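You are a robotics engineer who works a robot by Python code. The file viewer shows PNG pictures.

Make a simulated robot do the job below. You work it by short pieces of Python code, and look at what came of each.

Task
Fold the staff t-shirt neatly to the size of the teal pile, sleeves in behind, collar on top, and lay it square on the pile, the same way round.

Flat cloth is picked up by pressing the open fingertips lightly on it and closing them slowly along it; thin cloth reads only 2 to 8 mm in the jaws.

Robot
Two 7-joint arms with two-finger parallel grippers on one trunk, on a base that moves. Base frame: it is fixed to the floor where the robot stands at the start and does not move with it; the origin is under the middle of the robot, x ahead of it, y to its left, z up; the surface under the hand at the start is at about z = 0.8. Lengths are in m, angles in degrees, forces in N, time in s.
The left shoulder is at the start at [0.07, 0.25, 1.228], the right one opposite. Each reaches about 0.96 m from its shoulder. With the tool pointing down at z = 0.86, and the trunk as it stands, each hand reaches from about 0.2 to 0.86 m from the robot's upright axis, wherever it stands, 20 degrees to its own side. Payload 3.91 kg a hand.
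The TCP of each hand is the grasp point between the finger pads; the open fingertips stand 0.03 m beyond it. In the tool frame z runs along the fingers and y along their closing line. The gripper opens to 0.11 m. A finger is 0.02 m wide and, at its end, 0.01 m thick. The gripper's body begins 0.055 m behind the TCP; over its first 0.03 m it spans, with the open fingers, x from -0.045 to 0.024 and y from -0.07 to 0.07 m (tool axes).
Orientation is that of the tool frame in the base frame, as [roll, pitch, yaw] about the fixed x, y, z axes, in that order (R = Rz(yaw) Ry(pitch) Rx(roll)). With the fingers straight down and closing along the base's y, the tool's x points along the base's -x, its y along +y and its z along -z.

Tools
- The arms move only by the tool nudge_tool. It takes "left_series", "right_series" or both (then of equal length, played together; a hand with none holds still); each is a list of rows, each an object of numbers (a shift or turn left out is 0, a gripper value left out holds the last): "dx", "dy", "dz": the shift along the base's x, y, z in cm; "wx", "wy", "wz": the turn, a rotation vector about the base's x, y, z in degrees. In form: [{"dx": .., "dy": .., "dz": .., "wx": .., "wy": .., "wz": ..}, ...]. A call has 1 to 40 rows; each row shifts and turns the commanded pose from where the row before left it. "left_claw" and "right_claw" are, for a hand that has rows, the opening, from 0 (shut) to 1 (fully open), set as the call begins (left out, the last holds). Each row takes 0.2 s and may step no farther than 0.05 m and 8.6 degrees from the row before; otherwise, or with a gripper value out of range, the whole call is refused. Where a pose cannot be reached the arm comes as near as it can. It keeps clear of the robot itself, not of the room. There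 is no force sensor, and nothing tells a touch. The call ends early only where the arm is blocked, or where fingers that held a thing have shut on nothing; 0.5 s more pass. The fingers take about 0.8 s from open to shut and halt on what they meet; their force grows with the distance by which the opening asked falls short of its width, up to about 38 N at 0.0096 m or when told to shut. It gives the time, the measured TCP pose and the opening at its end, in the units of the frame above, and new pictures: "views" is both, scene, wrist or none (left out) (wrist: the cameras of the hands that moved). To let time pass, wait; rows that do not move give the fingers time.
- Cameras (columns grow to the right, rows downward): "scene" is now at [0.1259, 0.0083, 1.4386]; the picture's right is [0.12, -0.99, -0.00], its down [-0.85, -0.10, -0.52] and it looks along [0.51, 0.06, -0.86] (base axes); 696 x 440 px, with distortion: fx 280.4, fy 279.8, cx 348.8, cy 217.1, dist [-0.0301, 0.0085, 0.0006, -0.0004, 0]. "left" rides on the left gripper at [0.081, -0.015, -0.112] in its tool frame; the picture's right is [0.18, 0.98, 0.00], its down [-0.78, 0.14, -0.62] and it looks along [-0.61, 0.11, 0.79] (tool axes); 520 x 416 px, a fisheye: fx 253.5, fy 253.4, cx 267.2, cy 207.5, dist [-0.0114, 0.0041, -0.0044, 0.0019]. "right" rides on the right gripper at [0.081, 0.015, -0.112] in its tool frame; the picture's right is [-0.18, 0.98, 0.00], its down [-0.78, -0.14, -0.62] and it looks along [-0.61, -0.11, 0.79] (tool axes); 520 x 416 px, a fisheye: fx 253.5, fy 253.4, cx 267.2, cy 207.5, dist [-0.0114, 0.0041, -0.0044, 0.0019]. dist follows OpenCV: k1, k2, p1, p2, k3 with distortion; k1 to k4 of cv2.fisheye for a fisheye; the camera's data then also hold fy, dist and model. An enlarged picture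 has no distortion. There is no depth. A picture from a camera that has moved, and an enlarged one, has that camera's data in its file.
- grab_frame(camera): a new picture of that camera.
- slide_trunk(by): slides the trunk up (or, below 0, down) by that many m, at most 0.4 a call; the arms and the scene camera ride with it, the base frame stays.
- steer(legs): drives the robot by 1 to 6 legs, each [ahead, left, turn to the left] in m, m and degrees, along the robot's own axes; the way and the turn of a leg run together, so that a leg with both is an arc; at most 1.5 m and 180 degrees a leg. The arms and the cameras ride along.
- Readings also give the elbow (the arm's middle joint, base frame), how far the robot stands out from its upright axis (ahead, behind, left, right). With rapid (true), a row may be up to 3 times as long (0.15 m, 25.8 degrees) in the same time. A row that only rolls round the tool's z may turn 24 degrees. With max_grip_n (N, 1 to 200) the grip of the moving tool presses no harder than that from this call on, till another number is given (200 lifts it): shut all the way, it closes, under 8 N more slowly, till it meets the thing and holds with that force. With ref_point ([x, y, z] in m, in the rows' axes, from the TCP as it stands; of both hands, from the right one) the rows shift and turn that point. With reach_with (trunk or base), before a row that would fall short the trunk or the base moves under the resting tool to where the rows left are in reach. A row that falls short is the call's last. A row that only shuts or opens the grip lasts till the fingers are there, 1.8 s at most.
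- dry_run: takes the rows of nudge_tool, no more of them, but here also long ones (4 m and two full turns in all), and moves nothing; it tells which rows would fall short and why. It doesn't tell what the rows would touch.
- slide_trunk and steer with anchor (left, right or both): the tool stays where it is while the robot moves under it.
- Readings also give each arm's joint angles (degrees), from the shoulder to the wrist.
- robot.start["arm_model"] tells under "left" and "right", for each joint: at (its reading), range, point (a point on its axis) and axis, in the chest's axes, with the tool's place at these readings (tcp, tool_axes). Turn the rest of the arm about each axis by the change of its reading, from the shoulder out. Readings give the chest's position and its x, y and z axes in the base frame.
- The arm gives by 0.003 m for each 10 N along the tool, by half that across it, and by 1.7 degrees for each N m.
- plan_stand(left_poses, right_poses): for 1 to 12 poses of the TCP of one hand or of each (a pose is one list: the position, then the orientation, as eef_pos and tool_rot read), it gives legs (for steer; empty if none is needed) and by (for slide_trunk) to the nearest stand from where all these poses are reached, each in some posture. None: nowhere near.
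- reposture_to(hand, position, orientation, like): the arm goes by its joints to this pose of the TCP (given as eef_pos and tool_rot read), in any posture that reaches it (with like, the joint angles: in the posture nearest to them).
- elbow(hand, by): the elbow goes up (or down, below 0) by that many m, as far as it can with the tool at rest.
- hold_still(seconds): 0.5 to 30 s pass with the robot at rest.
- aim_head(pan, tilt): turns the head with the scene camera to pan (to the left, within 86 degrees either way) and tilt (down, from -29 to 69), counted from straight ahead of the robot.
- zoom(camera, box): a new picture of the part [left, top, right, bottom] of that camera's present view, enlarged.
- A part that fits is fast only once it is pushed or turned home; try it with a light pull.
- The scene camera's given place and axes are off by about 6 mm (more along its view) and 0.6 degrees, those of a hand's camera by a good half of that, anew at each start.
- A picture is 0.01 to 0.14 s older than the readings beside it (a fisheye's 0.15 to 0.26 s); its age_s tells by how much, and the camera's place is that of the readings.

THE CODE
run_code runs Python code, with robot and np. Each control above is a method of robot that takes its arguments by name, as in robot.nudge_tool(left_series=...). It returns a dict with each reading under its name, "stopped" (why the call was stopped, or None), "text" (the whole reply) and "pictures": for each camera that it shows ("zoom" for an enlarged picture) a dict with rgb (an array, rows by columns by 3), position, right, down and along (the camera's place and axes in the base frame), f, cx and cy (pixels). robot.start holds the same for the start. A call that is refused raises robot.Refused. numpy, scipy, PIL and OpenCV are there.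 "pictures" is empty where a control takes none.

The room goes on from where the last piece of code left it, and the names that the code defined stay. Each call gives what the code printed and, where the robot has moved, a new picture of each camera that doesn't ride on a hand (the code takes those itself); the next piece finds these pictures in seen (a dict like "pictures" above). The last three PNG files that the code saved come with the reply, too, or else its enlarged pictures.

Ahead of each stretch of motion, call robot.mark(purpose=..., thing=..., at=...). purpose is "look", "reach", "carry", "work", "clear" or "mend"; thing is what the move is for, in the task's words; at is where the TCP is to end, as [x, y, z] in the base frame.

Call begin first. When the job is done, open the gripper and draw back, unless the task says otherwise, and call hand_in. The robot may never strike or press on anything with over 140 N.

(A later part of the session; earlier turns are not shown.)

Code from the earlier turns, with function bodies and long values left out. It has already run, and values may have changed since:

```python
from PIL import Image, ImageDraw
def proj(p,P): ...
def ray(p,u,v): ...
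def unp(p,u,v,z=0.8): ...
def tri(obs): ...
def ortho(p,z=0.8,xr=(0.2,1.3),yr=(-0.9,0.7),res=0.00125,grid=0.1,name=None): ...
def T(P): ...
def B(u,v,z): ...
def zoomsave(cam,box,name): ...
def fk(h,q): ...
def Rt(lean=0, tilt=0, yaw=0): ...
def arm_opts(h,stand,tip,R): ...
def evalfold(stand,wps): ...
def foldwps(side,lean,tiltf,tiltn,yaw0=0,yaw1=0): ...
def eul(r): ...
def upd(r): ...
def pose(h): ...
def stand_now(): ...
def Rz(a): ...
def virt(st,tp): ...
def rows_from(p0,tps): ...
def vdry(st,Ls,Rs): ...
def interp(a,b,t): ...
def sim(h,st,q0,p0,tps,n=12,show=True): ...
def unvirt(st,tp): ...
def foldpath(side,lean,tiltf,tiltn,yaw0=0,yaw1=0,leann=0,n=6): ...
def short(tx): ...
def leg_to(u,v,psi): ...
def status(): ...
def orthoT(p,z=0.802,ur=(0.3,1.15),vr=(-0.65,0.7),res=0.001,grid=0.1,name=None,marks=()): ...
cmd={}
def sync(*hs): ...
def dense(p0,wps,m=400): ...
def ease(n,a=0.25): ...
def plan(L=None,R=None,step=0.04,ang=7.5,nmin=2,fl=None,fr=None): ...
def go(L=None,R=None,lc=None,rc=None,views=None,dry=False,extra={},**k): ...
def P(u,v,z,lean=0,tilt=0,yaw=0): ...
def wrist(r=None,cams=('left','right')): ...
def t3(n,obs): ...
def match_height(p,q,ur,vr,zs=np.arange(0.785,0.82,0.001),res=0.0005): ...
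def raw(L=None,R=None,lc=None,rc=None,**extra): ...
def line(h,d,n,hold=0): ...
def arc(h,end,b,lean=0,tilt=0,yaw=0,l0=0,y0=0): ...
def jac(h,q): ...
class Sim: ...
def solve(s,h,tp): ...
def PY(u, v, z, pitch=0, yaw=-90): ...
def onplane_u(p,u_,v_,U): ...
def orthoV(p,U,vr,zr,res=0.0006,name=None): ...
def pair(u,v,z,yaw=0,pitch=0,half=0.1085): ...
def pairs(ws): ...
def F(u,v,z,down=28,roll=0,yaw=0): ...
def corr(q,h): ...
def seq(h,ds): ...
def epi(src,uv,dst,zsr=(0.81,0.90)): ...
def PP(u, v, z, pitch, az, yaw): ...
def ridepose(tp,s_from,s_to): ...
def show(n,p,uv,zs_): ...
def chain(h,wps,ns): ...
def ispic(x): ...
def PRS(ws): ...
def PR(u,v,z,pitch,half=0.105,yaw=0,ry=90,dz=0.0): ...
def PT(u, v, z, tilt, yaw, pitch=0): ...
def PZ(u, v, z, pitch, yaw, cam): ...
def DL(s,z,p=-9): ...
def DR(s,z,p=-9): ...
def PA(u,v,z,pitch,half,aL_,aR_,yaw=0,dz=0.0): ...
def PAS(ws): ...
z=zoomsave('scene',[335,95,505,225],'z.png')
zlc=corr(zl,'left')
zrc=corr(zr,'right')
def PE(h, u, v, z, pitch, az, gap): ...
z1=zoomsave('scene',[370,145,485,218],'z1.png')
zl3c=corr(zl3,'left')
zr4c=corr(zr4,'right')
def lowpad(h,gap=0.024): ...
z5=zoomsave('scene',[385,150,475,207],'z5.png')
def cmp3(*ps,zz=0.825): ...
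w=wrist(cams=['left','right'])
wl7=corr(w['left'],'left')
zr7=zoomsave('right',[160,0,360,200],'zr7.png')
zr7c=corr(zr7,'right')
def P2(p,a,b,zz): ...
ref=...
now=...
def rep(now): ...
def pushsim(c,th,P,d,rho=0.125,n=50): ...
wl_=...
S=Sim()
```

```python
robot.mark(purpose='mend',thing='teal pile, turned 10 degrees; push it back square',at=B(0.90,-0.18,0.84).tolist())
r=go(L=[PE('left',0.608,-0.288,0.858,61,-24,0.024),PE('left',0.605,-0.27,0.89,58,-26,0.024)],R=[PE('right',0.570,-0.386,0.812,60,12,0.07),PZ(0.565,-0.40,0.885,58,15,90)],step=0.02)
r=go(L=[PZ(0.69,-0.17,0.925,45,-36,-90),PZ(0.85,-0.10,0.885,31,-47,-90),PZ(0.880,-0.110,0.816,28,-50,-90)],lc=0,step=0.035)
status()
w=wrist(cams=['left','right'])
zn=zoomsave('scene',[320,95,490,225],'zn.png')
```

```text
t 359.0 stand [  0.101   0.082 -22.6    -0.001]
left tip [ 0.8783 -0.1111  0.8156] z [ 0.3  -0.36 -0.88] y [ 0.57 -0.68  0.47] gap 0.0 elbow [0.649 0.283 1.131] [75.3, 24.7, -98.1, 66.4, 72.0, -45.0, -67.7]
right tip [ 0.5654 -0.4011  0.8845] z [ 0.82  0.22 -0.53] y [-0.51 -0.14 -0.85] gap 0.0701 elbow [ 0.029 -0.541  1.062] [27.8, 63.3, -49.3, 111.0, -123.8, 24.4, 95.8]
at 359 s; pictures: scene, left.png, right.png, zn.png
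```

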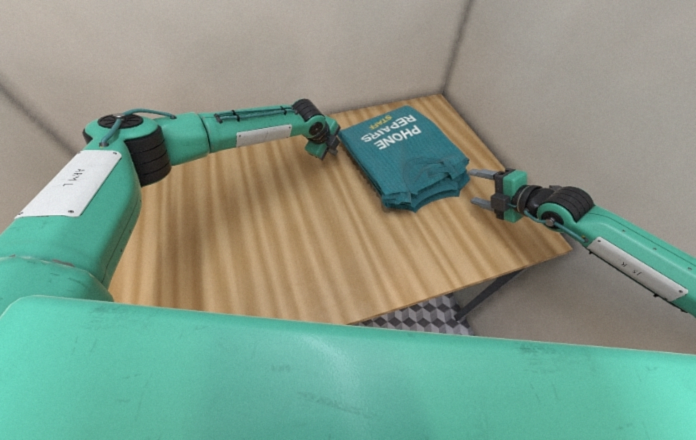

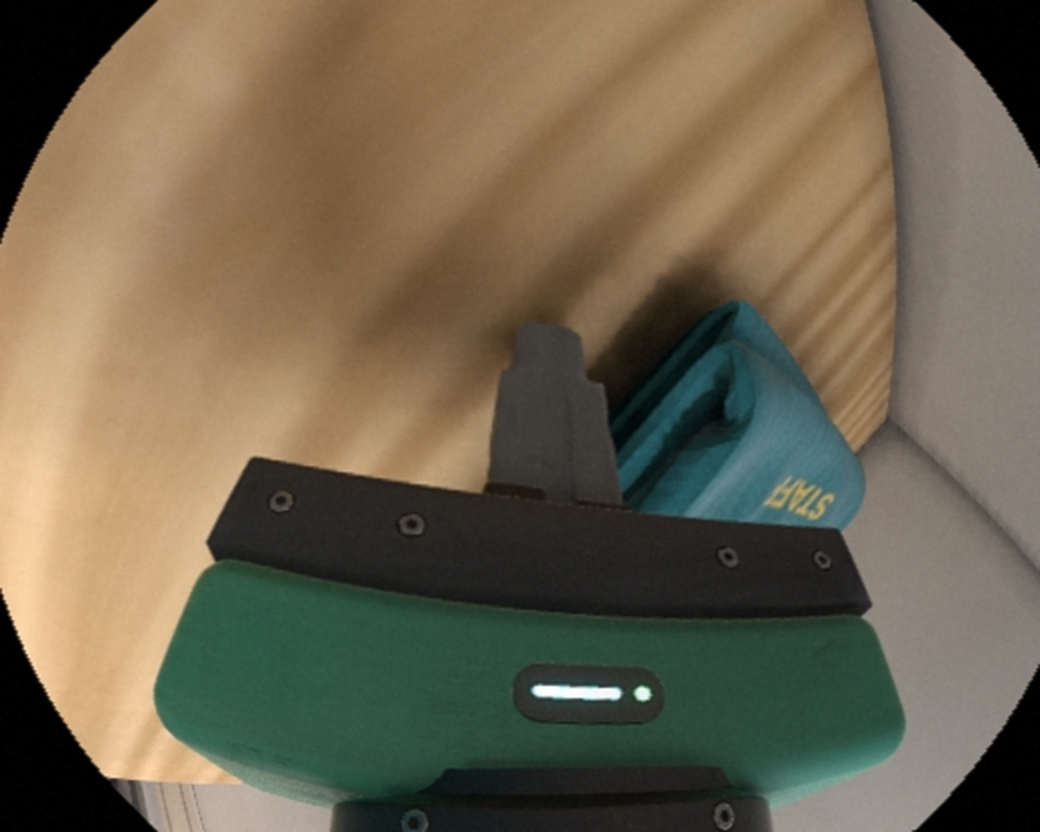

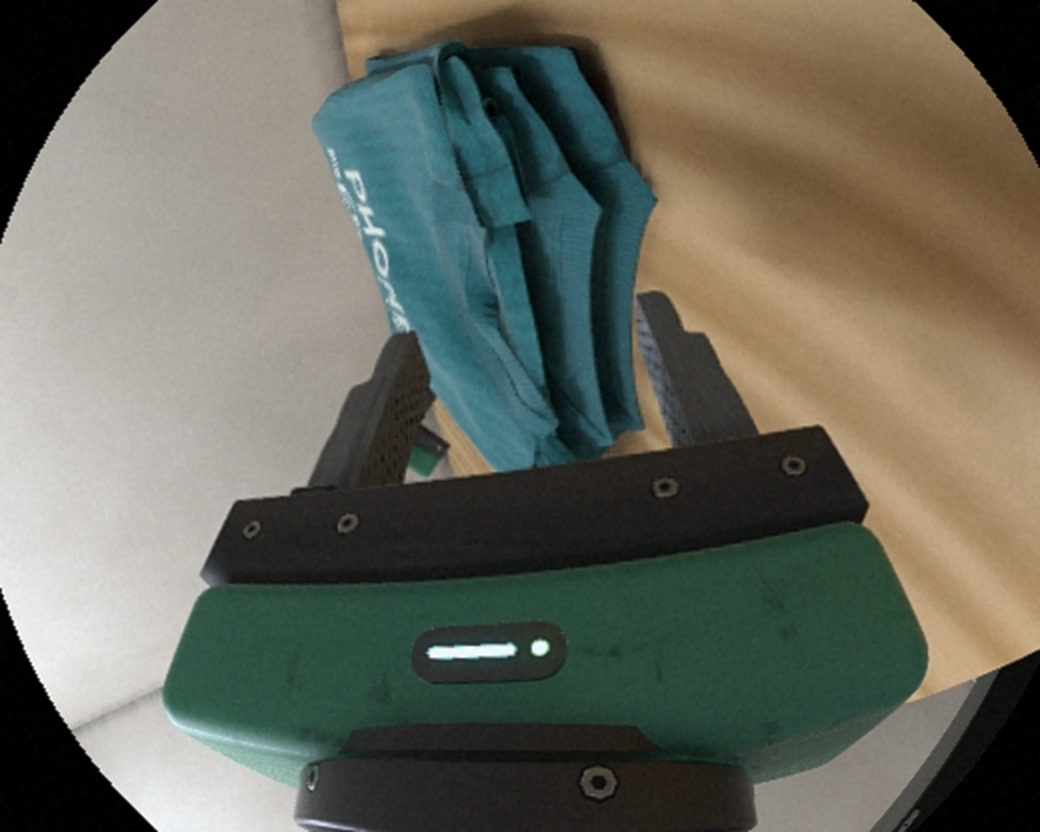

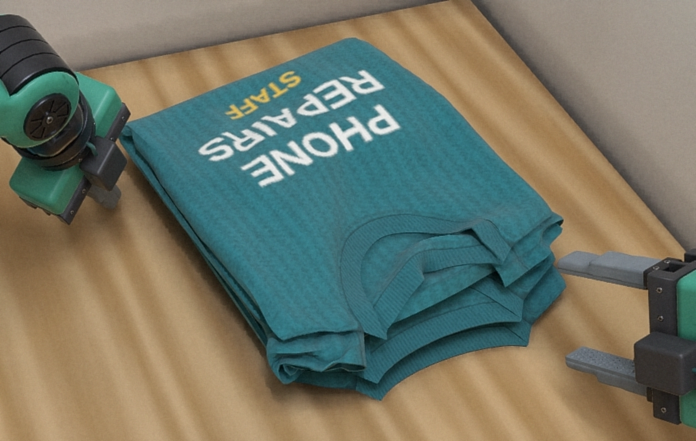

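```python
wl8=corr(w['left'],'left')
print('corner',P2(wl8,369,150,0.826),'edge',P2(wl8,310,207,0.822),'my corner',P2(wl8,365,170,0.843))
r=go(L=[PZ(0.881,-0.132,0.813,28,-50,-90),PZ(0.893,-0.168,0.813,28,-50,-90)],step=0.008)
status()
w=wrist(cams=['left','right'])
zn=zoomsave('scene',[320,95,490,225],'zn.png')
cmp3(z,zn)
```

```text
corner [ 0.942 -0.158] edge [ 0.8776 -0.161 ] my corner [ 0.924 -0.146]
t 361.3 stand [  0.101   0.082 -22.6    -0.001]
left tip [ 0.8911 -0.1684  0.8138] z [ 0.3  -0.36 -0.88] y [ 0.57 -0.68  0.47] gap 0.0 elbow [0.64  0.217 1.12 ] [74.4, 15.0, -95.8, 53.2, 75.0, -45.9, -73.1]
right tip [ 0.5652 -0.4009  0.8847] z [ 0.82  0.22 -0.53] y [-0.51 -0.14 -0.85] gap 0.0701 elbow [ 0.029 -0.541  1.062] [27.8, 63.3, -49.3, 111.0, -123.8, 24.4, 95.8]
at 361 s; pictures: scene, right.png, zn.png, o.png
```

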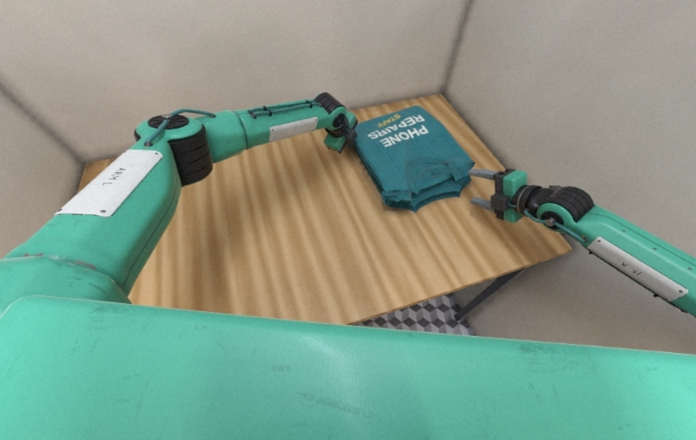

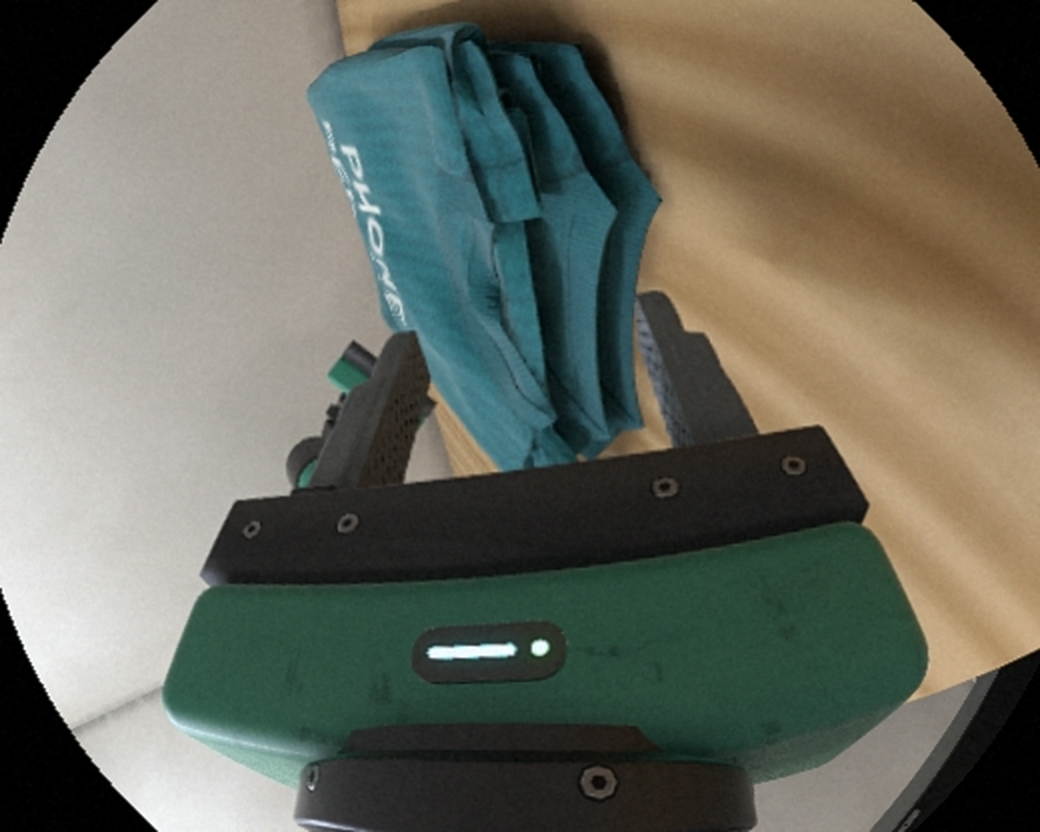

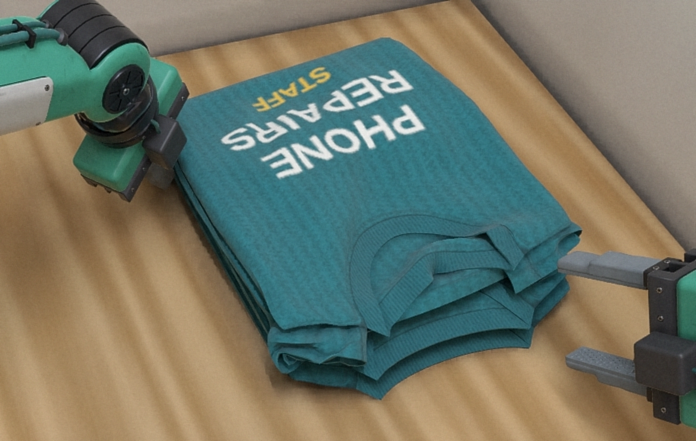

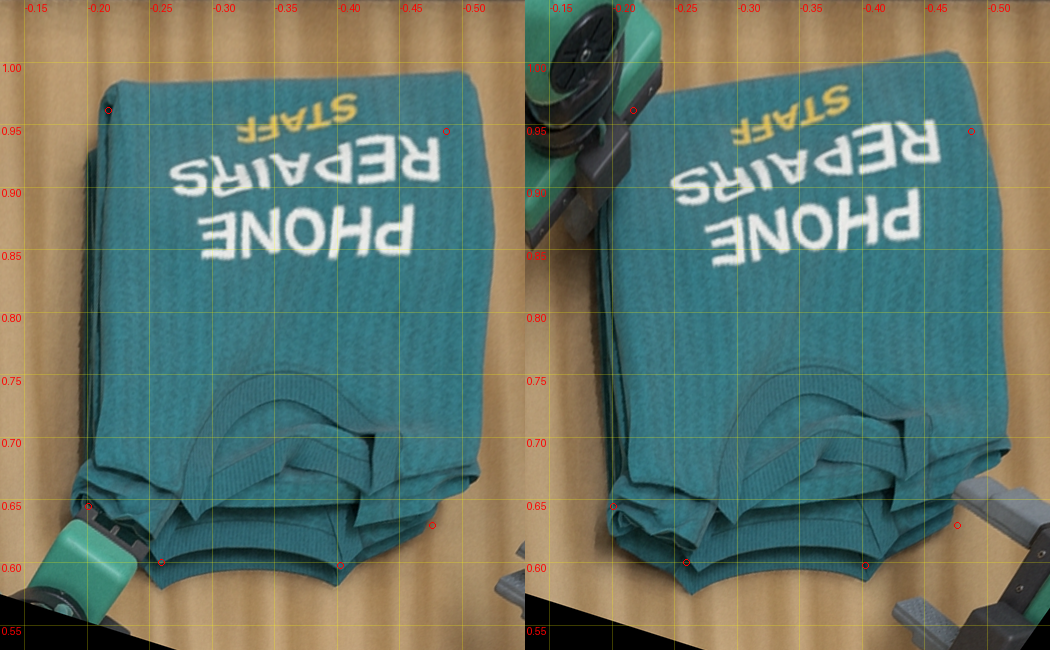

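```python
r=go(L=[PZ(0.901,-0.185,0.813,28,-50,-90)],step=0.006)
status()
zn=zoomsave('scene',[320,95,490,225],'zn.png')
cmp3(z,zn)
```

```text
t 362.6 stand [  0.101   0.082 -22.6    -0.001]
left tip [ 0.8993 -0.1847  0.8148] z [ 0.3  -0.36 -0.88] y [ 0.57 -0.68  0.47] gap 0.0 elbow [0.635 0.193 1.117] [74.0, 11.4, -94.5, 47.1, 76.8, -46.1, -76.7]
right tip [ 0.565  -0.4007  0.8849] z [ 0.82  0.22 -0.53] y [-0.51 -0.14 -0.85] gap 0.0701 elbow [ 0.029 -0.541  1.062] [27.8, 63.2, -49.3, 110.9, -123.7, 24.4, 95.7]
at 363 s; pictures: scene, zn.png, o.png
```

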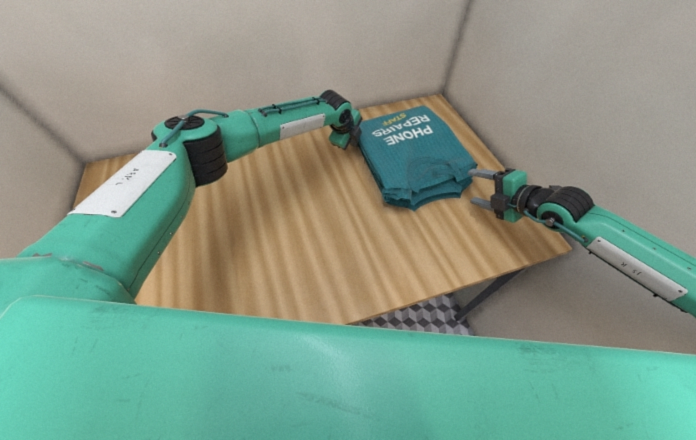

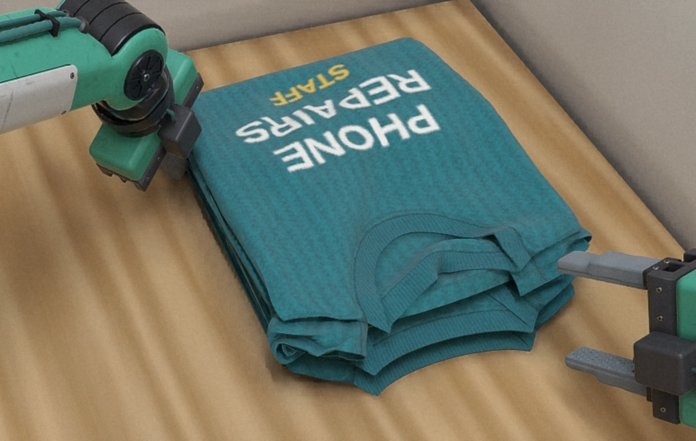

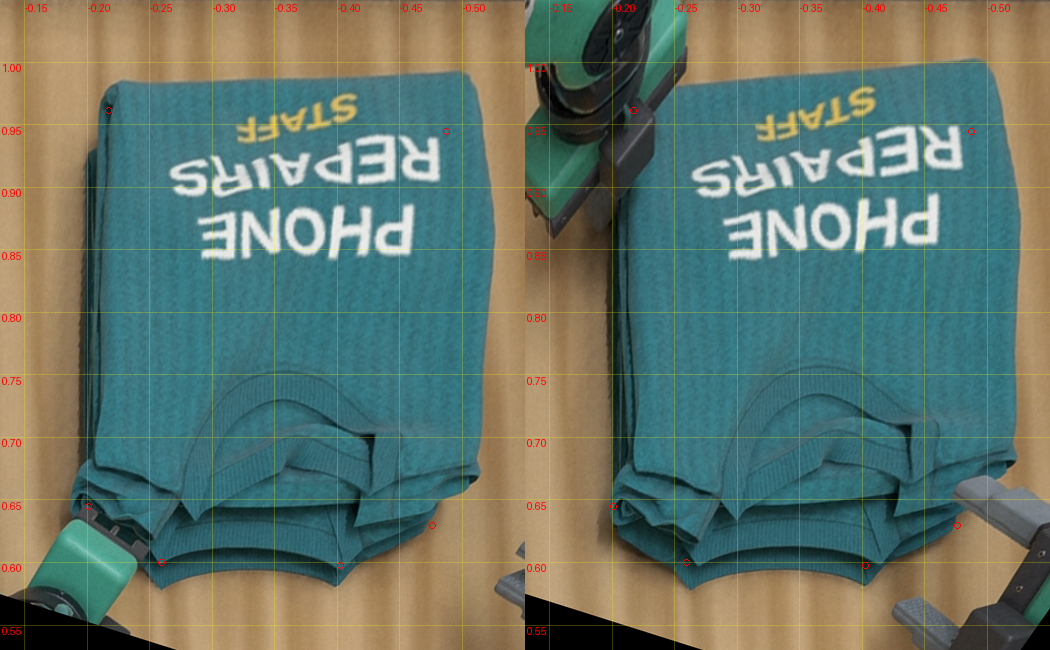

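```python
robot.mark(purpose='clear',thing='teal pile',at=B(0.60,-0.17,0.98).tolist())
wl_=[PZ(0.893,-0.160,0.825,28,-50,-90),PZ(0.83,-0.12,0.90,30,-45,-90),PZ(0.62,-0.19,0.96,42,-25,-90)]
S=Sim(); S.move('go',L=wl_)
r=go(L=wl_,lc=0.03/0.11,step=0.03)
status()
w=wrist(cams=['left','right'])
zn=zoomsave('scene',[335,95,505,225],'zn.png')
```

```text
go [  0.1    0.08 -22.6   -0.  ]
    l [ 82  13 -98 108  37 -88   7] tip [ 0.62 -0.19  0.96] elb [0.65 0.2  1.17] vext 0.315 err 0.0
    r [  29   63  -50  109 -121   24   93] tip [ 0.56 -0.4   0.88] elb [ 0.03 -0.54  1.06] vext -0.537 err 0.0
t 366.7 stand [  0.101   0.082 -22.6    -0.002]
left tip [ 0.6174 -0.1905  0.9604] z [ 0.61 -0.28 -0.74] y [ 0.67 -0.32  0.67] gap 0.03 elbow [0.648 0.202 1.172] [82.4, 13.4, -98.0, 109.9, 37.6, -88.6, 8.0]
right tip [ 0.5653 -0.4011  0.8846] z [ 0.82  0.22 -0.53] y [-0.51 -0.14 -0.85] gap 0.0701 elbow [ 0.029 -0.542  1.063] [28.6, 63.5, -50.1, 111.1, -124.0, 24.3, 96.4]
at 367 s; pictures: scene, left.png, right.png, zn.png
```

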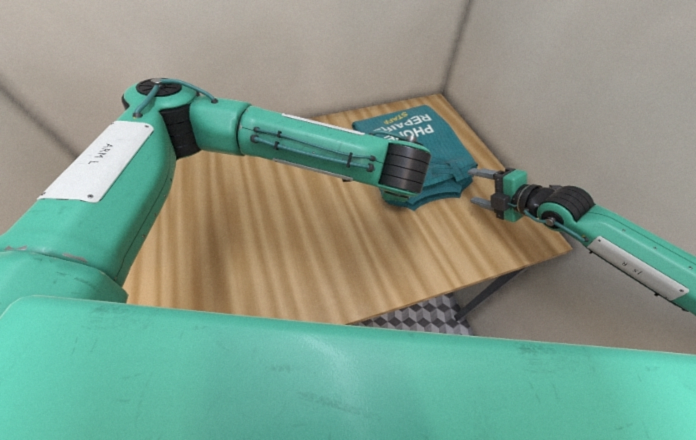

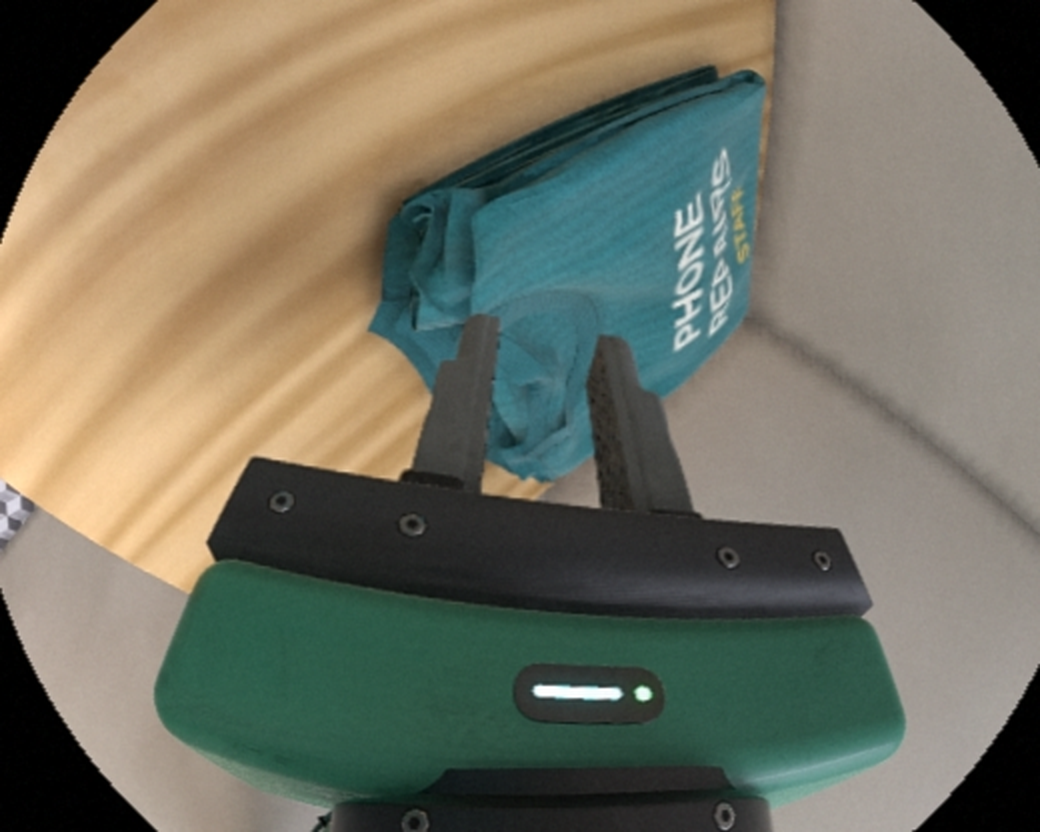

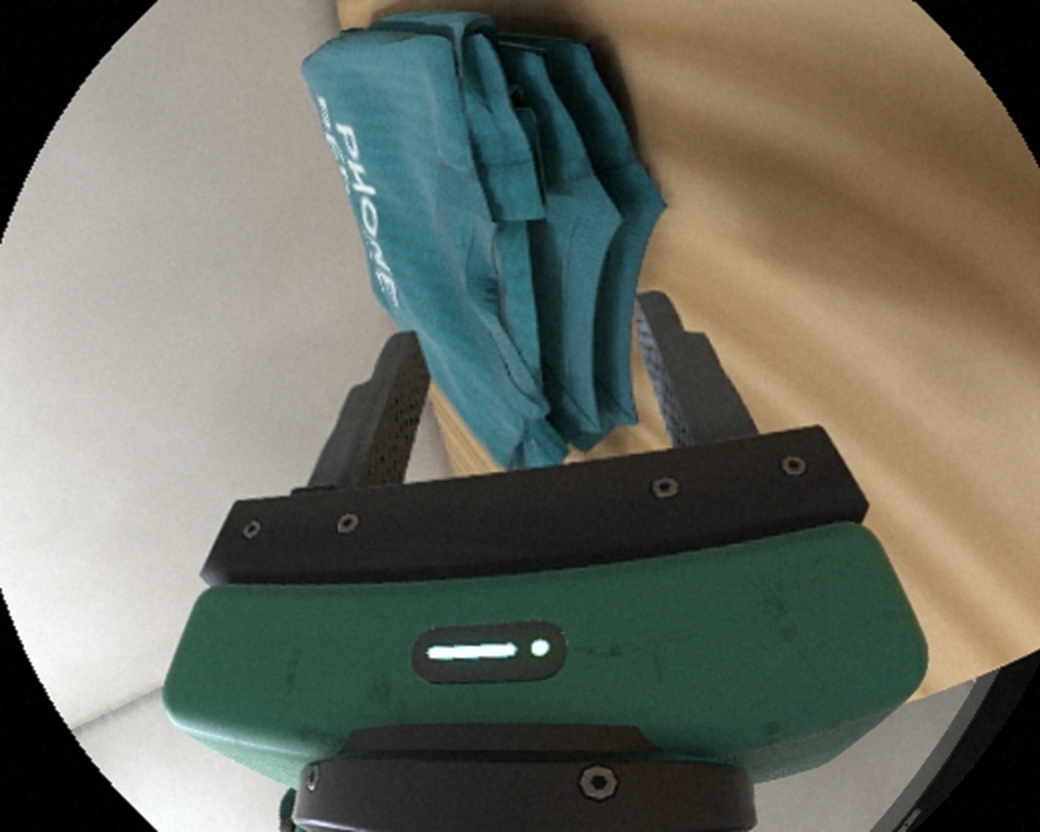

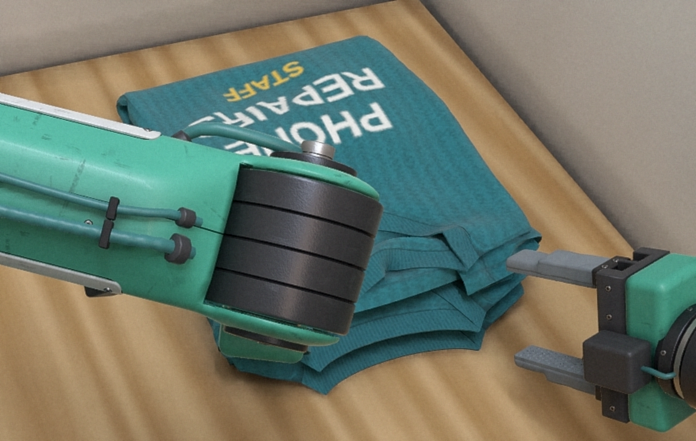

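```python
zl9=zoomsave('left',[170,70,330,230],'zl9.png')
zr9=zoomsave('right',[190,0,340,150],'zr9.png')
wl9=corr(w['left'],'left'); wr9=corr(w['right'],'right')
a=orthoT(wl9,z=0.85,ur=(0.55,1.0),vr=(-0.52,-0.14),res=0.0007,grid=0.05,name='o.png')
```

```text
at 367 s; pictures: zl9.png, zr9.png, o.png
```

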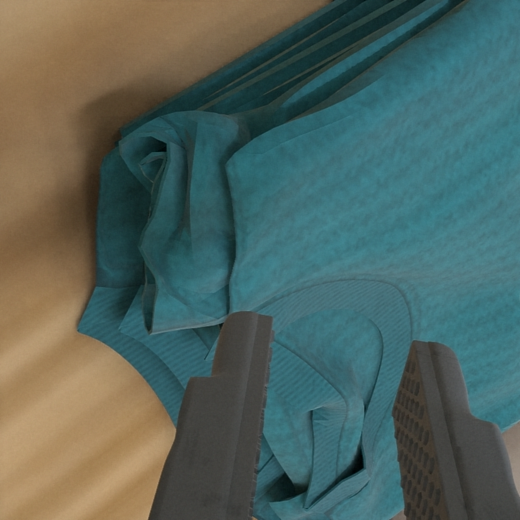

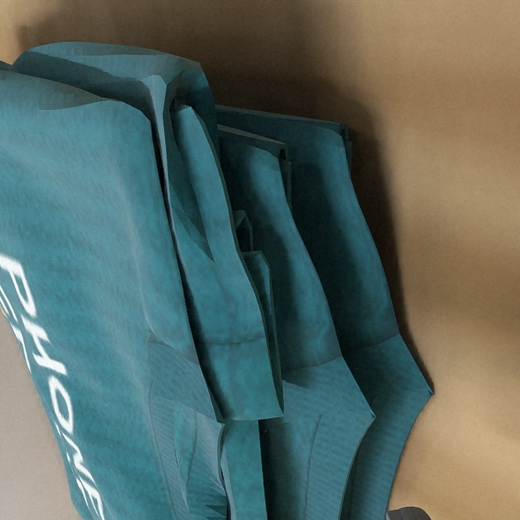

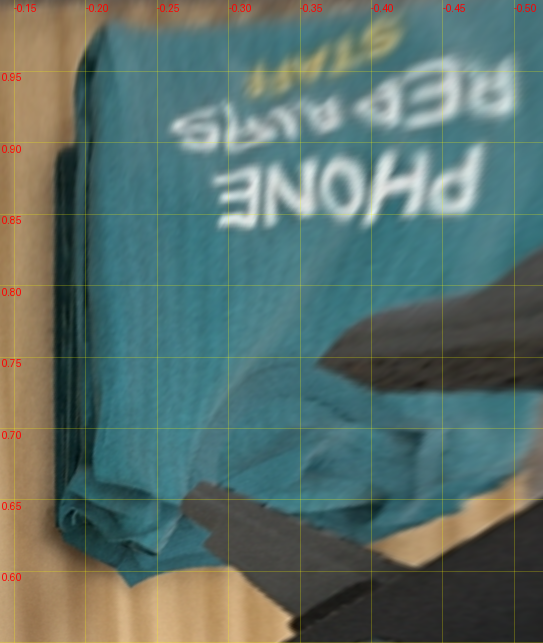

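```python
zr9c=corr(zr9,'right'); zl9c=corr(zl9,'left')
z9=zoomsave('scene',[430,140,490,200],'z9.png')
z9b=zoomsave('scene',[340,95,450,165],'z9b.png')
zl9b=zoomsave('left',[300,10,410,130],'zl9b.png')
```

```text
at 367 s; pictures: z9.png, z9b.png, zl9b.png
```

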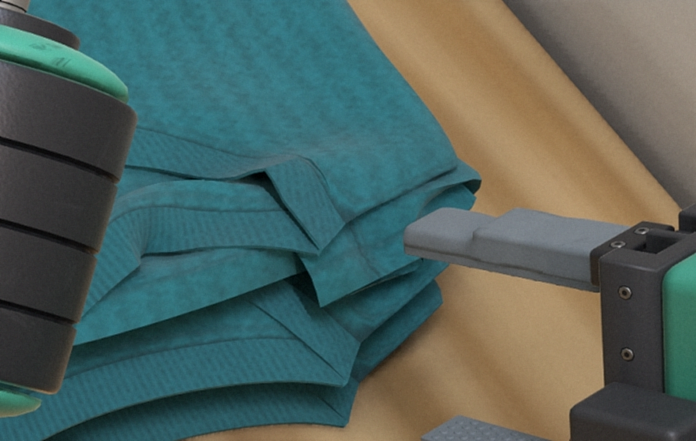

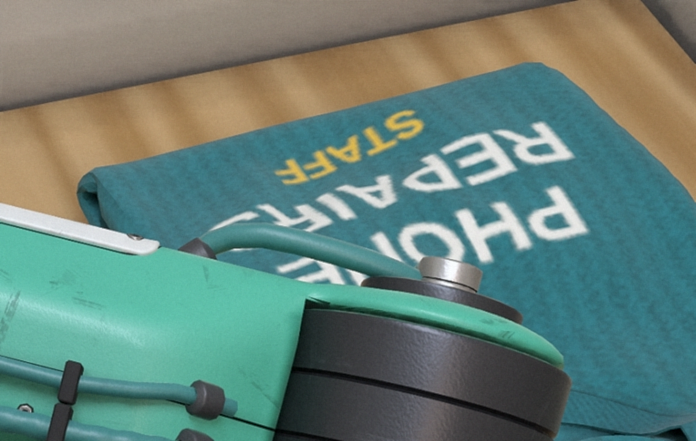

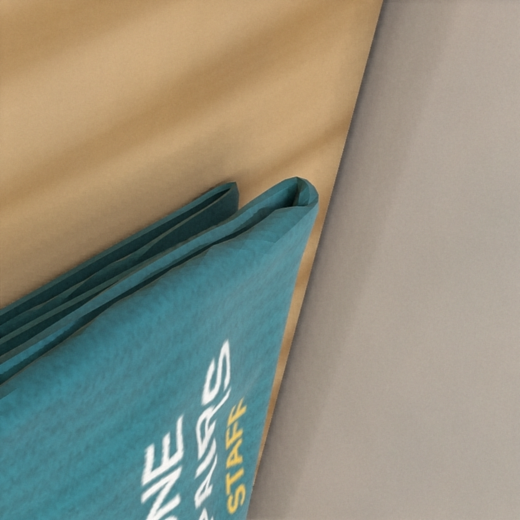

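```python
t3('L band base (old)',[(zlc,281,362),(zl3c,288,143)])
t3('L band base sc',[(z5 if False else z1,222,273),(zl3c,288,143)])
for n,(a,b,zs_) in dict(corner=(226,165,(0.86,0.8665)),mid=(236,240,(0.855,0.862)),base=(230,312,(0.852,0.858)),flap=(150,333,(0.846,0.852)),ptip=(119,329,(0.8218,)),btip=(78,330,(0.8038,))).items():
    print('L',n,[T(unp(zl9c,a,b,q)).round(4) for q in zs_])
for n,(a,b,zs_) in dict(tip=(222,423,(0.851,)),base=(198,365,(0.848,0.853)),mid=(172,230,(0.845,0.852)),corner=(151,120,(0.845,0.852)),flap=(284,417,(0.8315,)),hemout=(200,62,(0.838,)),hemside=(60,42,(0.838,)),ptip=(373,417,(0.8107,)),psh=(285,147,(0.816,))).items():
    print('R',n,[T(unp(zr9c,a,b,q)).round(4) for q in zs_])
t3('R tip',[(z9,320,254),(zr9c,222,423)]); t3('R base',[(z9,346,222),(zr9c,198,365)]); t3('R corner',[(z9,457,163),(zr9c,151,120)]); t3('R hem out',[(z9,480,180),(zr9c,200,62)]); t3('pile tip',[(z9,348,386),(zr9c,373,417)])
zl9bc=corr(zl9b,'left')
t3('FL',[(z9b,80,182),(zl9bc,300,178)])
t3('FR',[(z9b,540,64),(wr9,152,33)])
t3('P',[(z9b,586,230),(wl9,338,174)])
```

```text
L band base (old) [ 0.6351 -0.2467  0.86  ] [0.0013 0.0013]
L band base sc [ 0.6362 -0.2554  0.8553] [0.0058 0.0058]
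L corner [array([ 0.658, -0.202,  0.86 ]), array([ 0.6545, -0.1977,  0.8665])]
L mid [array([ 0.656 , -0.2338,  0.855 ]), array([ 0.6524, -0.2281,  0.862 ])]
L base [array([ 0.6454, -0.2642,  0.852 ]), array([ 0.6427, -0.2585,  0.858 ])]
L flap [array([ 0.6133, -0.2548,  0.846 ]), array([ 0.6115, -0.2496,  0.852 ])]
L ptip [array([ 0.6091, -0.2649,  0.8218])]
L btip [array([ 0.5976, -0.2681,  0.8038])]
R tip [array([ 0.6403, -0.3961,  0.851 ])]
R base [array([ 0.6606, -0.4093,  0.848 ]), array([ 0.6503, -0.4144,  0.853 ])]
R mid [array([ 0.6735, -0.4486,  0.845 ]), array([ 0.6585, -0.4528,  0.852 ])]
R corner [array([ 0.6776, -0.4757,  0.845 ]), array([ 0.6624, -0.478 ,  0.852 ])]
R flap [array([ 0.6278, -0.3975,  0.8315])]
R hemout [array([ 0.6561, -0.4887,  0.838 ])]
R hemside [array([ 0.763 , -0.4882,  0.838 ])]
R ptip [array([ 0.6025, -0.4016,  0.8107])]
R psh [array([ 0.6479, -0.4694,  0.816 ])]
R tip [ 0.6311 -0.4056  0.8609] [0.005 0.005]
R base [ 0.6418 -0.422   0.8622] [0.0051 0.0051]
R corner [ 0.6592 -0.4815  0.8587] [0.0055 0.0055]
R hem out [ 0.6544 -0.4929  0.847 ] [0.008 0.008]
pile tip [ 0.594  -0.4111  0.8242] [0.0041 0.0041]
FL [ 0.9324 -0.1946  0.8626] [0.0058 0.0058]
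FR [ 0.9288 -0.4545  0.8748] [0.0054 0.0054]
P [ 0.8209 -0.4293  0.8674] [0.0057 0.0057]
at 367 s; pictures: none, as the robot has not moved
```

```python
print('cam L',T(zl9c['position']).round(3),'cam R',T(zr9c['position']).round(3))
for n,(a,b,zs_) in dict(roll1=(165,114,(0.84,0.85)),roll2=(200,111,(0.84,0.85)),roll3=(120,145,(0.84,0.85)),pshoulder=(119,130,(0.809,0.827)),pedge=(300,22,(0.809,)),myedge=(330,100,(0.85,0.86)),hemedge=(300,88,(0.84,0.845))).items():
    print('L',n,[T(unp(zl9c,a,b,q)).round(4) for q in zs_])
# older left views of the roll (before the slip): two-view triangulation of its outer extreme
t3('roll outer/scene',[(z1,47,290),(zlc,240,122)])
a=orthoT(wr9,z=0.84,ur=(0.55,1.0),vr=(-0.56,-0.30),res=0.0007,grid=0.05,name='o.png')
```

```text
cam L [ 0.553 -0.073  1.054] cam R [ 0.46  -0.508  0.945]
L roll1 [array([ 0.6521, -0.1877,  0.84  ]), array([ 0.6475, -0.1824,  0.85  ])]
L roll2 [array([ 0.6649, -0.1929,  0.84  ]), array([ 0.6597, -0.1873,  0.85  ])]
L roll3 [array([ 0.6334, -0.1891,  0.84  ]), array([ 0.6297, -0.1837,  0.85  ])]
L pshoulder [array([ 0.6468, -0.2009,  0.809 ]), array([ 0.64  , -0.1915,  0.827 ])]
L pedge [array([ 0.7358, -0.1997,  0.809 ])]
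L myedge [array([ 0.7131, -0.2088,  0.85  ]), array([ 0.7053, -0.2022,  0.86  ])]
L hemedge [array([ 0.7078, -0.2047,  0.84  ]), array([ 0.7042, -0.2016,  0.845 ])]
roll outer/scene [ 0.6625 -0.1867  0.8343] [0.0018 0.0018]
at 367 s; pictures: o.png
```

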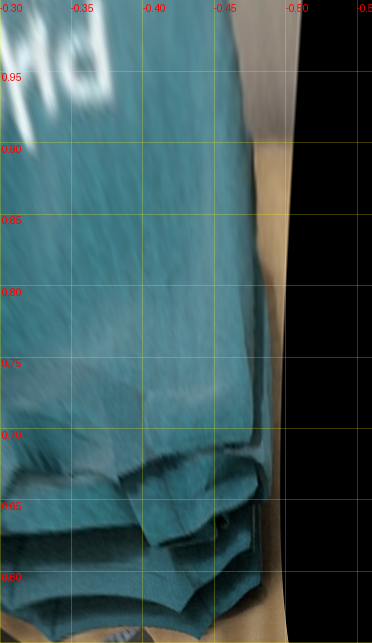

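```python
robot.mark(purpose='work',thing='hem corner of the staff t-shirt, tuck it in',at=B(0.645,-0.19,0.875).tolist())
wl_=[PZ(0.635,-0.15,0.90,34,-55,-90),PZ(0.641,-0.160,0.850,30,-78,-90)]
S=Sim(); S.move('go',L=wl_)
r=go(L=wl_,lc=0,step=0.025)
status(); print(cmd['left'][0])
w=wrist(cams=['left'])
zn=zoomsave('scene',[345,150,445,220],'zn.png')
```

```text
go [  0.1    0.08 -22.6   -0.  ]
    l [  84   25 -110   99   64  -41  -59] tip [ 0.64 -0.16  0.85] elb [0.66 0.29 1.18] vext 0.302 err 0.0
    r [  30   63  -51  109 -121   24   94] tip [ 0.57 -0.4   0.88] elb [ 0.03 -0.54  1.06] vext -0.539 err 0.0
t 369.2 stand [  0.101   0.082 -22.6    -0.002]
left tip [ 0.6402 -0.1604  0.8507] z [ 0.11 -0.49 -0.86] y [ 0.18 -0.85  0.5 ] gap 0.0 elbow [0.658 0.292 1.18 ] [83.9, 26.2, -110.3, 101.3, 62.4, -41.7, -57.5]
right tip [ 0.5653 -0.4009  0.8846] z [ 0.82  0.22 -0.53] y [-0.51 -0.14 -0.85] gap 0.0701 elbow [ 0.029 -0.542  1.064] [28.5, 63.5, -50.1, 111.0, -124.0, 24.2, 96.3]
[ 0.641 -0.16   0.85 ]
at 369 s; pictures: scene, left.png, zn.png
```

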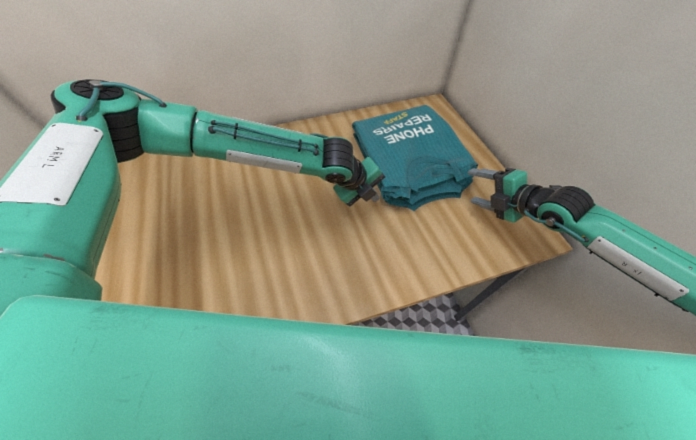

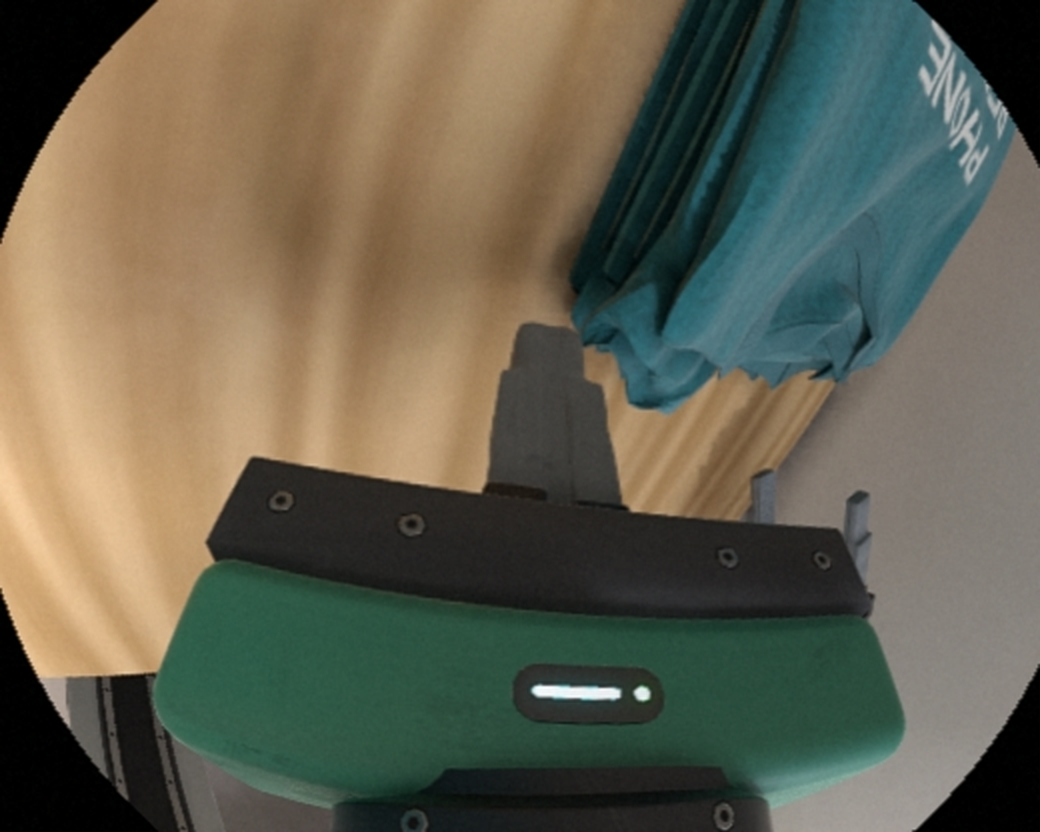

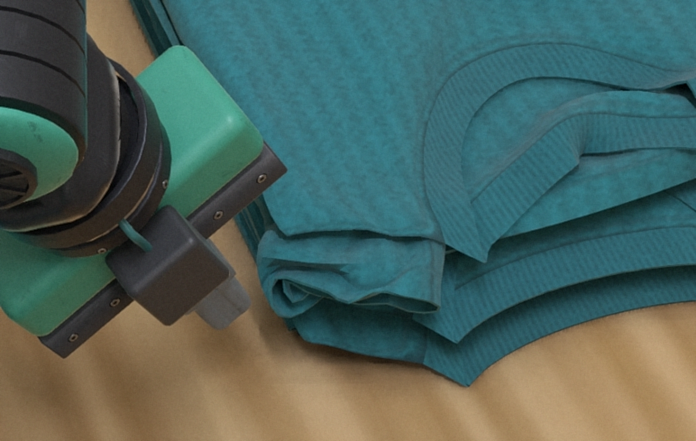

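```python
wlA=corr(w['left'],'left')
t3('roll end',[(wlA,292,166),(zl9c,120,145)])
r=go(L=[PZ(0.648,-0.199,0.8495,30,-78,-90)],step=0.008)
status(); print(cmd['left'][0])
w=wrist(cams=['left'])
zn=zoomsave('scene',[345,140,485,225],'zn.png')
```

```text
roll end [ 0.6365 -0.1936  0.8319] [0.0001 0.0001]
t 371.0 stand [  0.101   0.082 -22.6    -0.002]
left tip [ 0.6459 -0.1989  0.85  ] z [ 0.1  -0.49 -0.87] y [ 0.18 -0.85  0.5 ] gap 0.0 elbow [0.657 0.253 1.18 ] [84.1, 20.7, -110.0, 95.1, 65.7, -41.4, -59.0]
right tip [ 0.5654 -0.401   0.8849] z [ 0.82  0.22 -0.53] y [-0.51 -0.14 -0.85] gap 0.0701 elbow [ 0.029 -0.542  1.064] [28.5, 63.5, -50.1, 111.1, -124.0, 24.2, 96.4]
[ 0.648  -0.199   0.8495]
at 371 s; pictures: scene, left.png, zn.png
```

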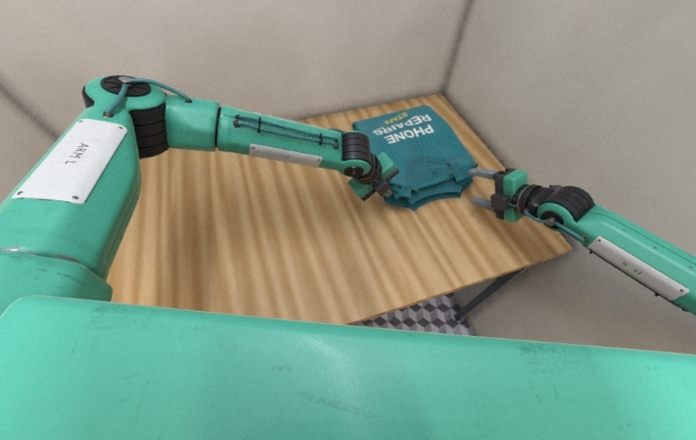

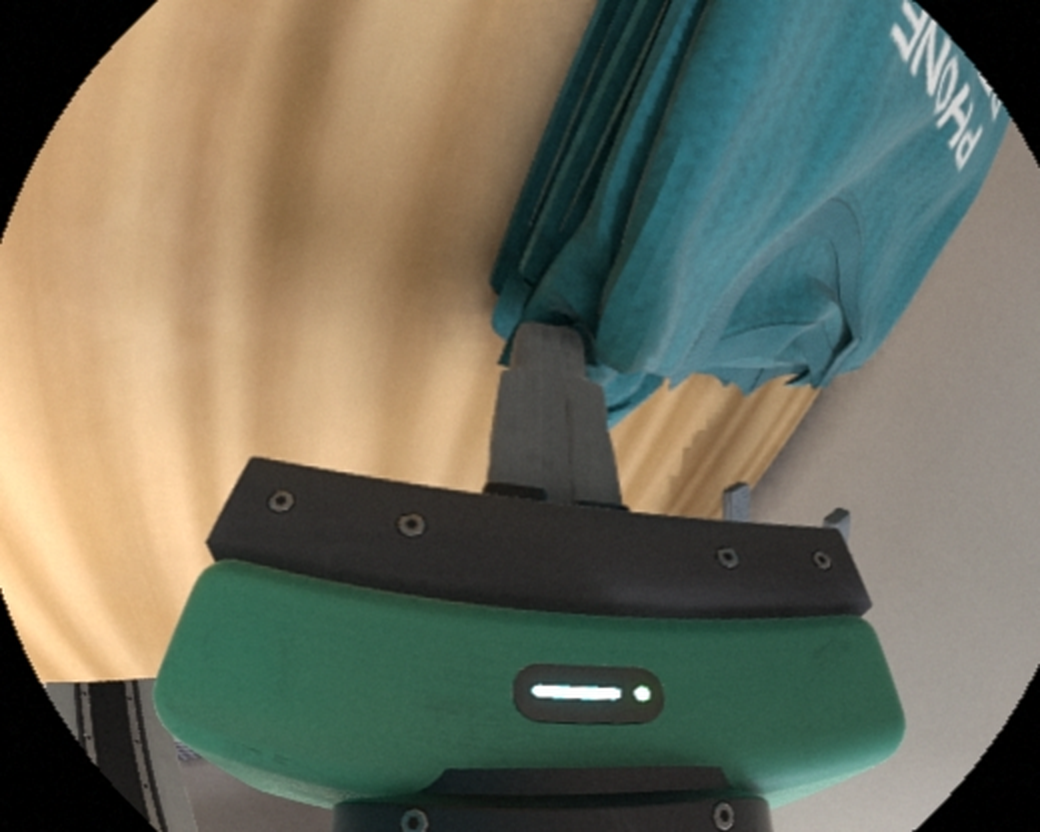

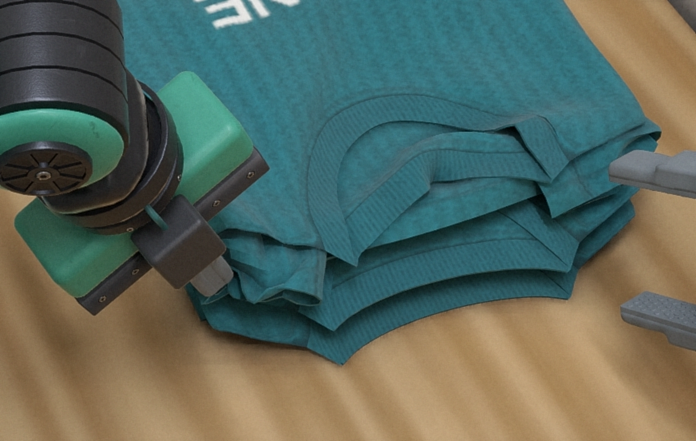

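```python
robot.mark(purpose='clear',thing='staff t-shirt on the pile',at=B(0.66,-0.06,0.98).tolist())
r=go(L=[PZ(0.645,-0.190,0.868,30,-78,-90),PZ(0.645,-0.15,0.915,30,-70,-90)],step=0.02)
status()
w=wrist(cams=['left'])
zn=zoomsave('scene',[345,140,485,225],'zn.png')
```

```text
t 372.8 stand [  0.101   0.082 -22.6    -0.002]
left tip [ 0.6434 -0.1509  0.9159] z [ 0.17 -0.47 -0.87] y [ 0.3  -0.81  0.5 ] gap 0.0 elbow [0.66  0.305 1.215] [89.2, 28.4, -107.2, 107.5, 62.7, -49.5, -46.8]
right tip [ 0.5654 -0.4012  0.8845] z [ 0.82  0.22 -0.53] y [-0.51 -0.14 -0.85] gap 0.0701 elbow [ 0.029 -0.542  1.064] [28.5, 63.5, -50.2, 111.0, -123.9, 24.1, 96.3]
at 373 s; pictures: scene, left.png, zn.png
```

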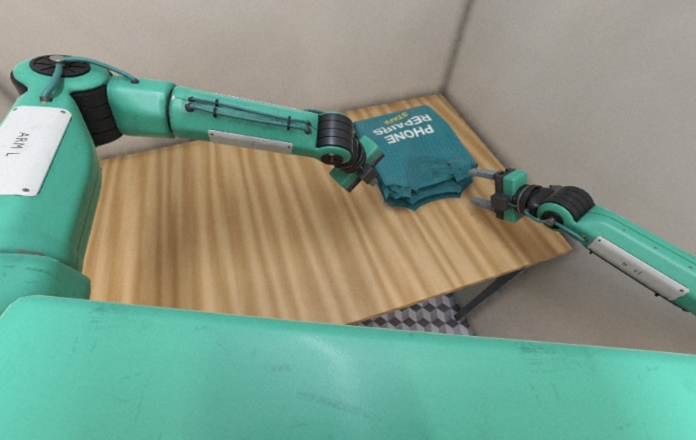

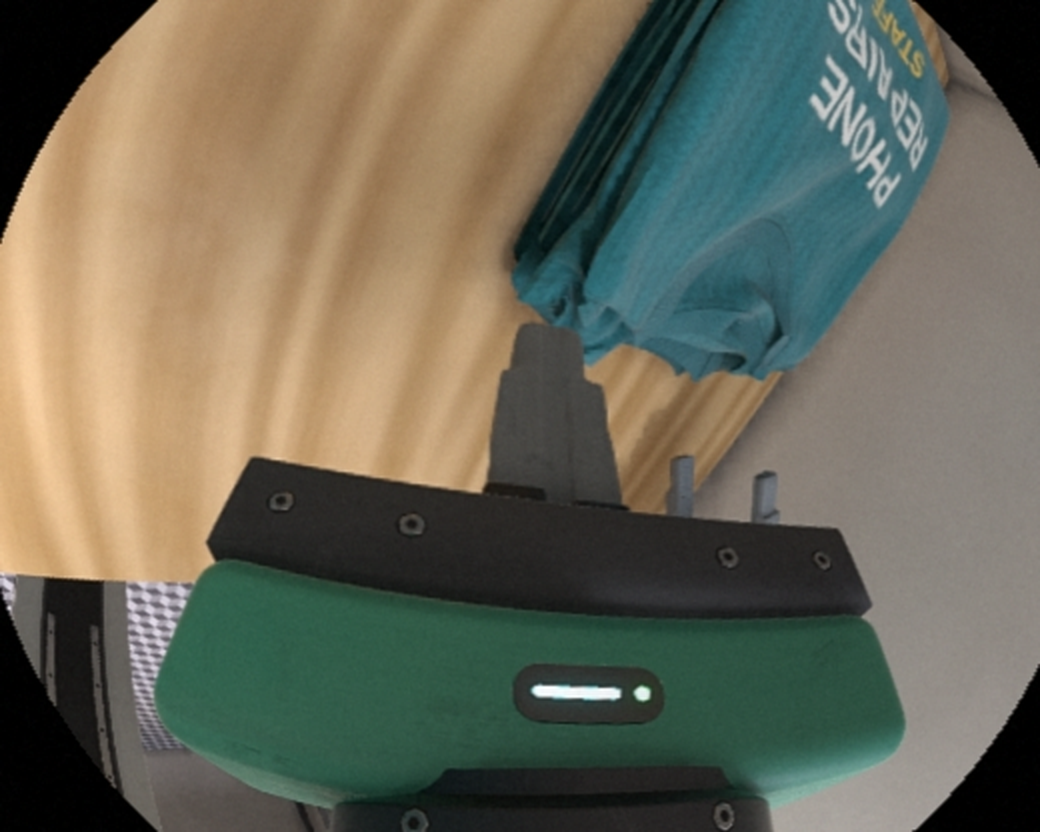

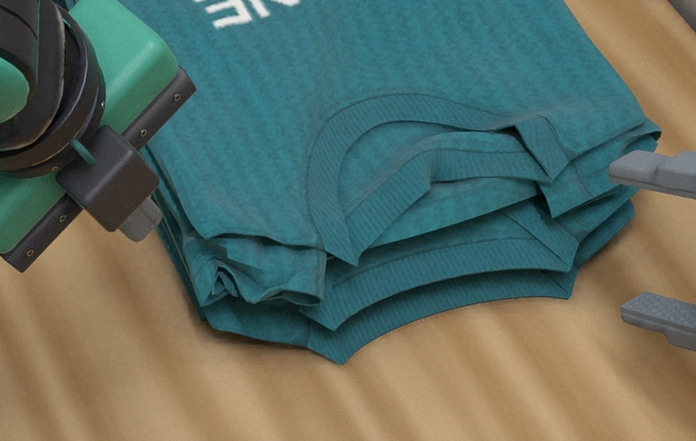

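```python
zA=zoomsave('scene',[335,95,505,225],'zA.png')
Image.fromarray(np.hstack([np.array(orthoT(p,z=0.85,ur=(0.55,1.0),vr=(-0.53,-0.14),res=0.0006,grid=0.05)) for p in (z,zA)])).save('o.png')
zlB=zoomsave('left',[230,80,370,220],'zlB.png')
```

```text
at 373 s; pictures: zA.png, o.png, zlB.png
```

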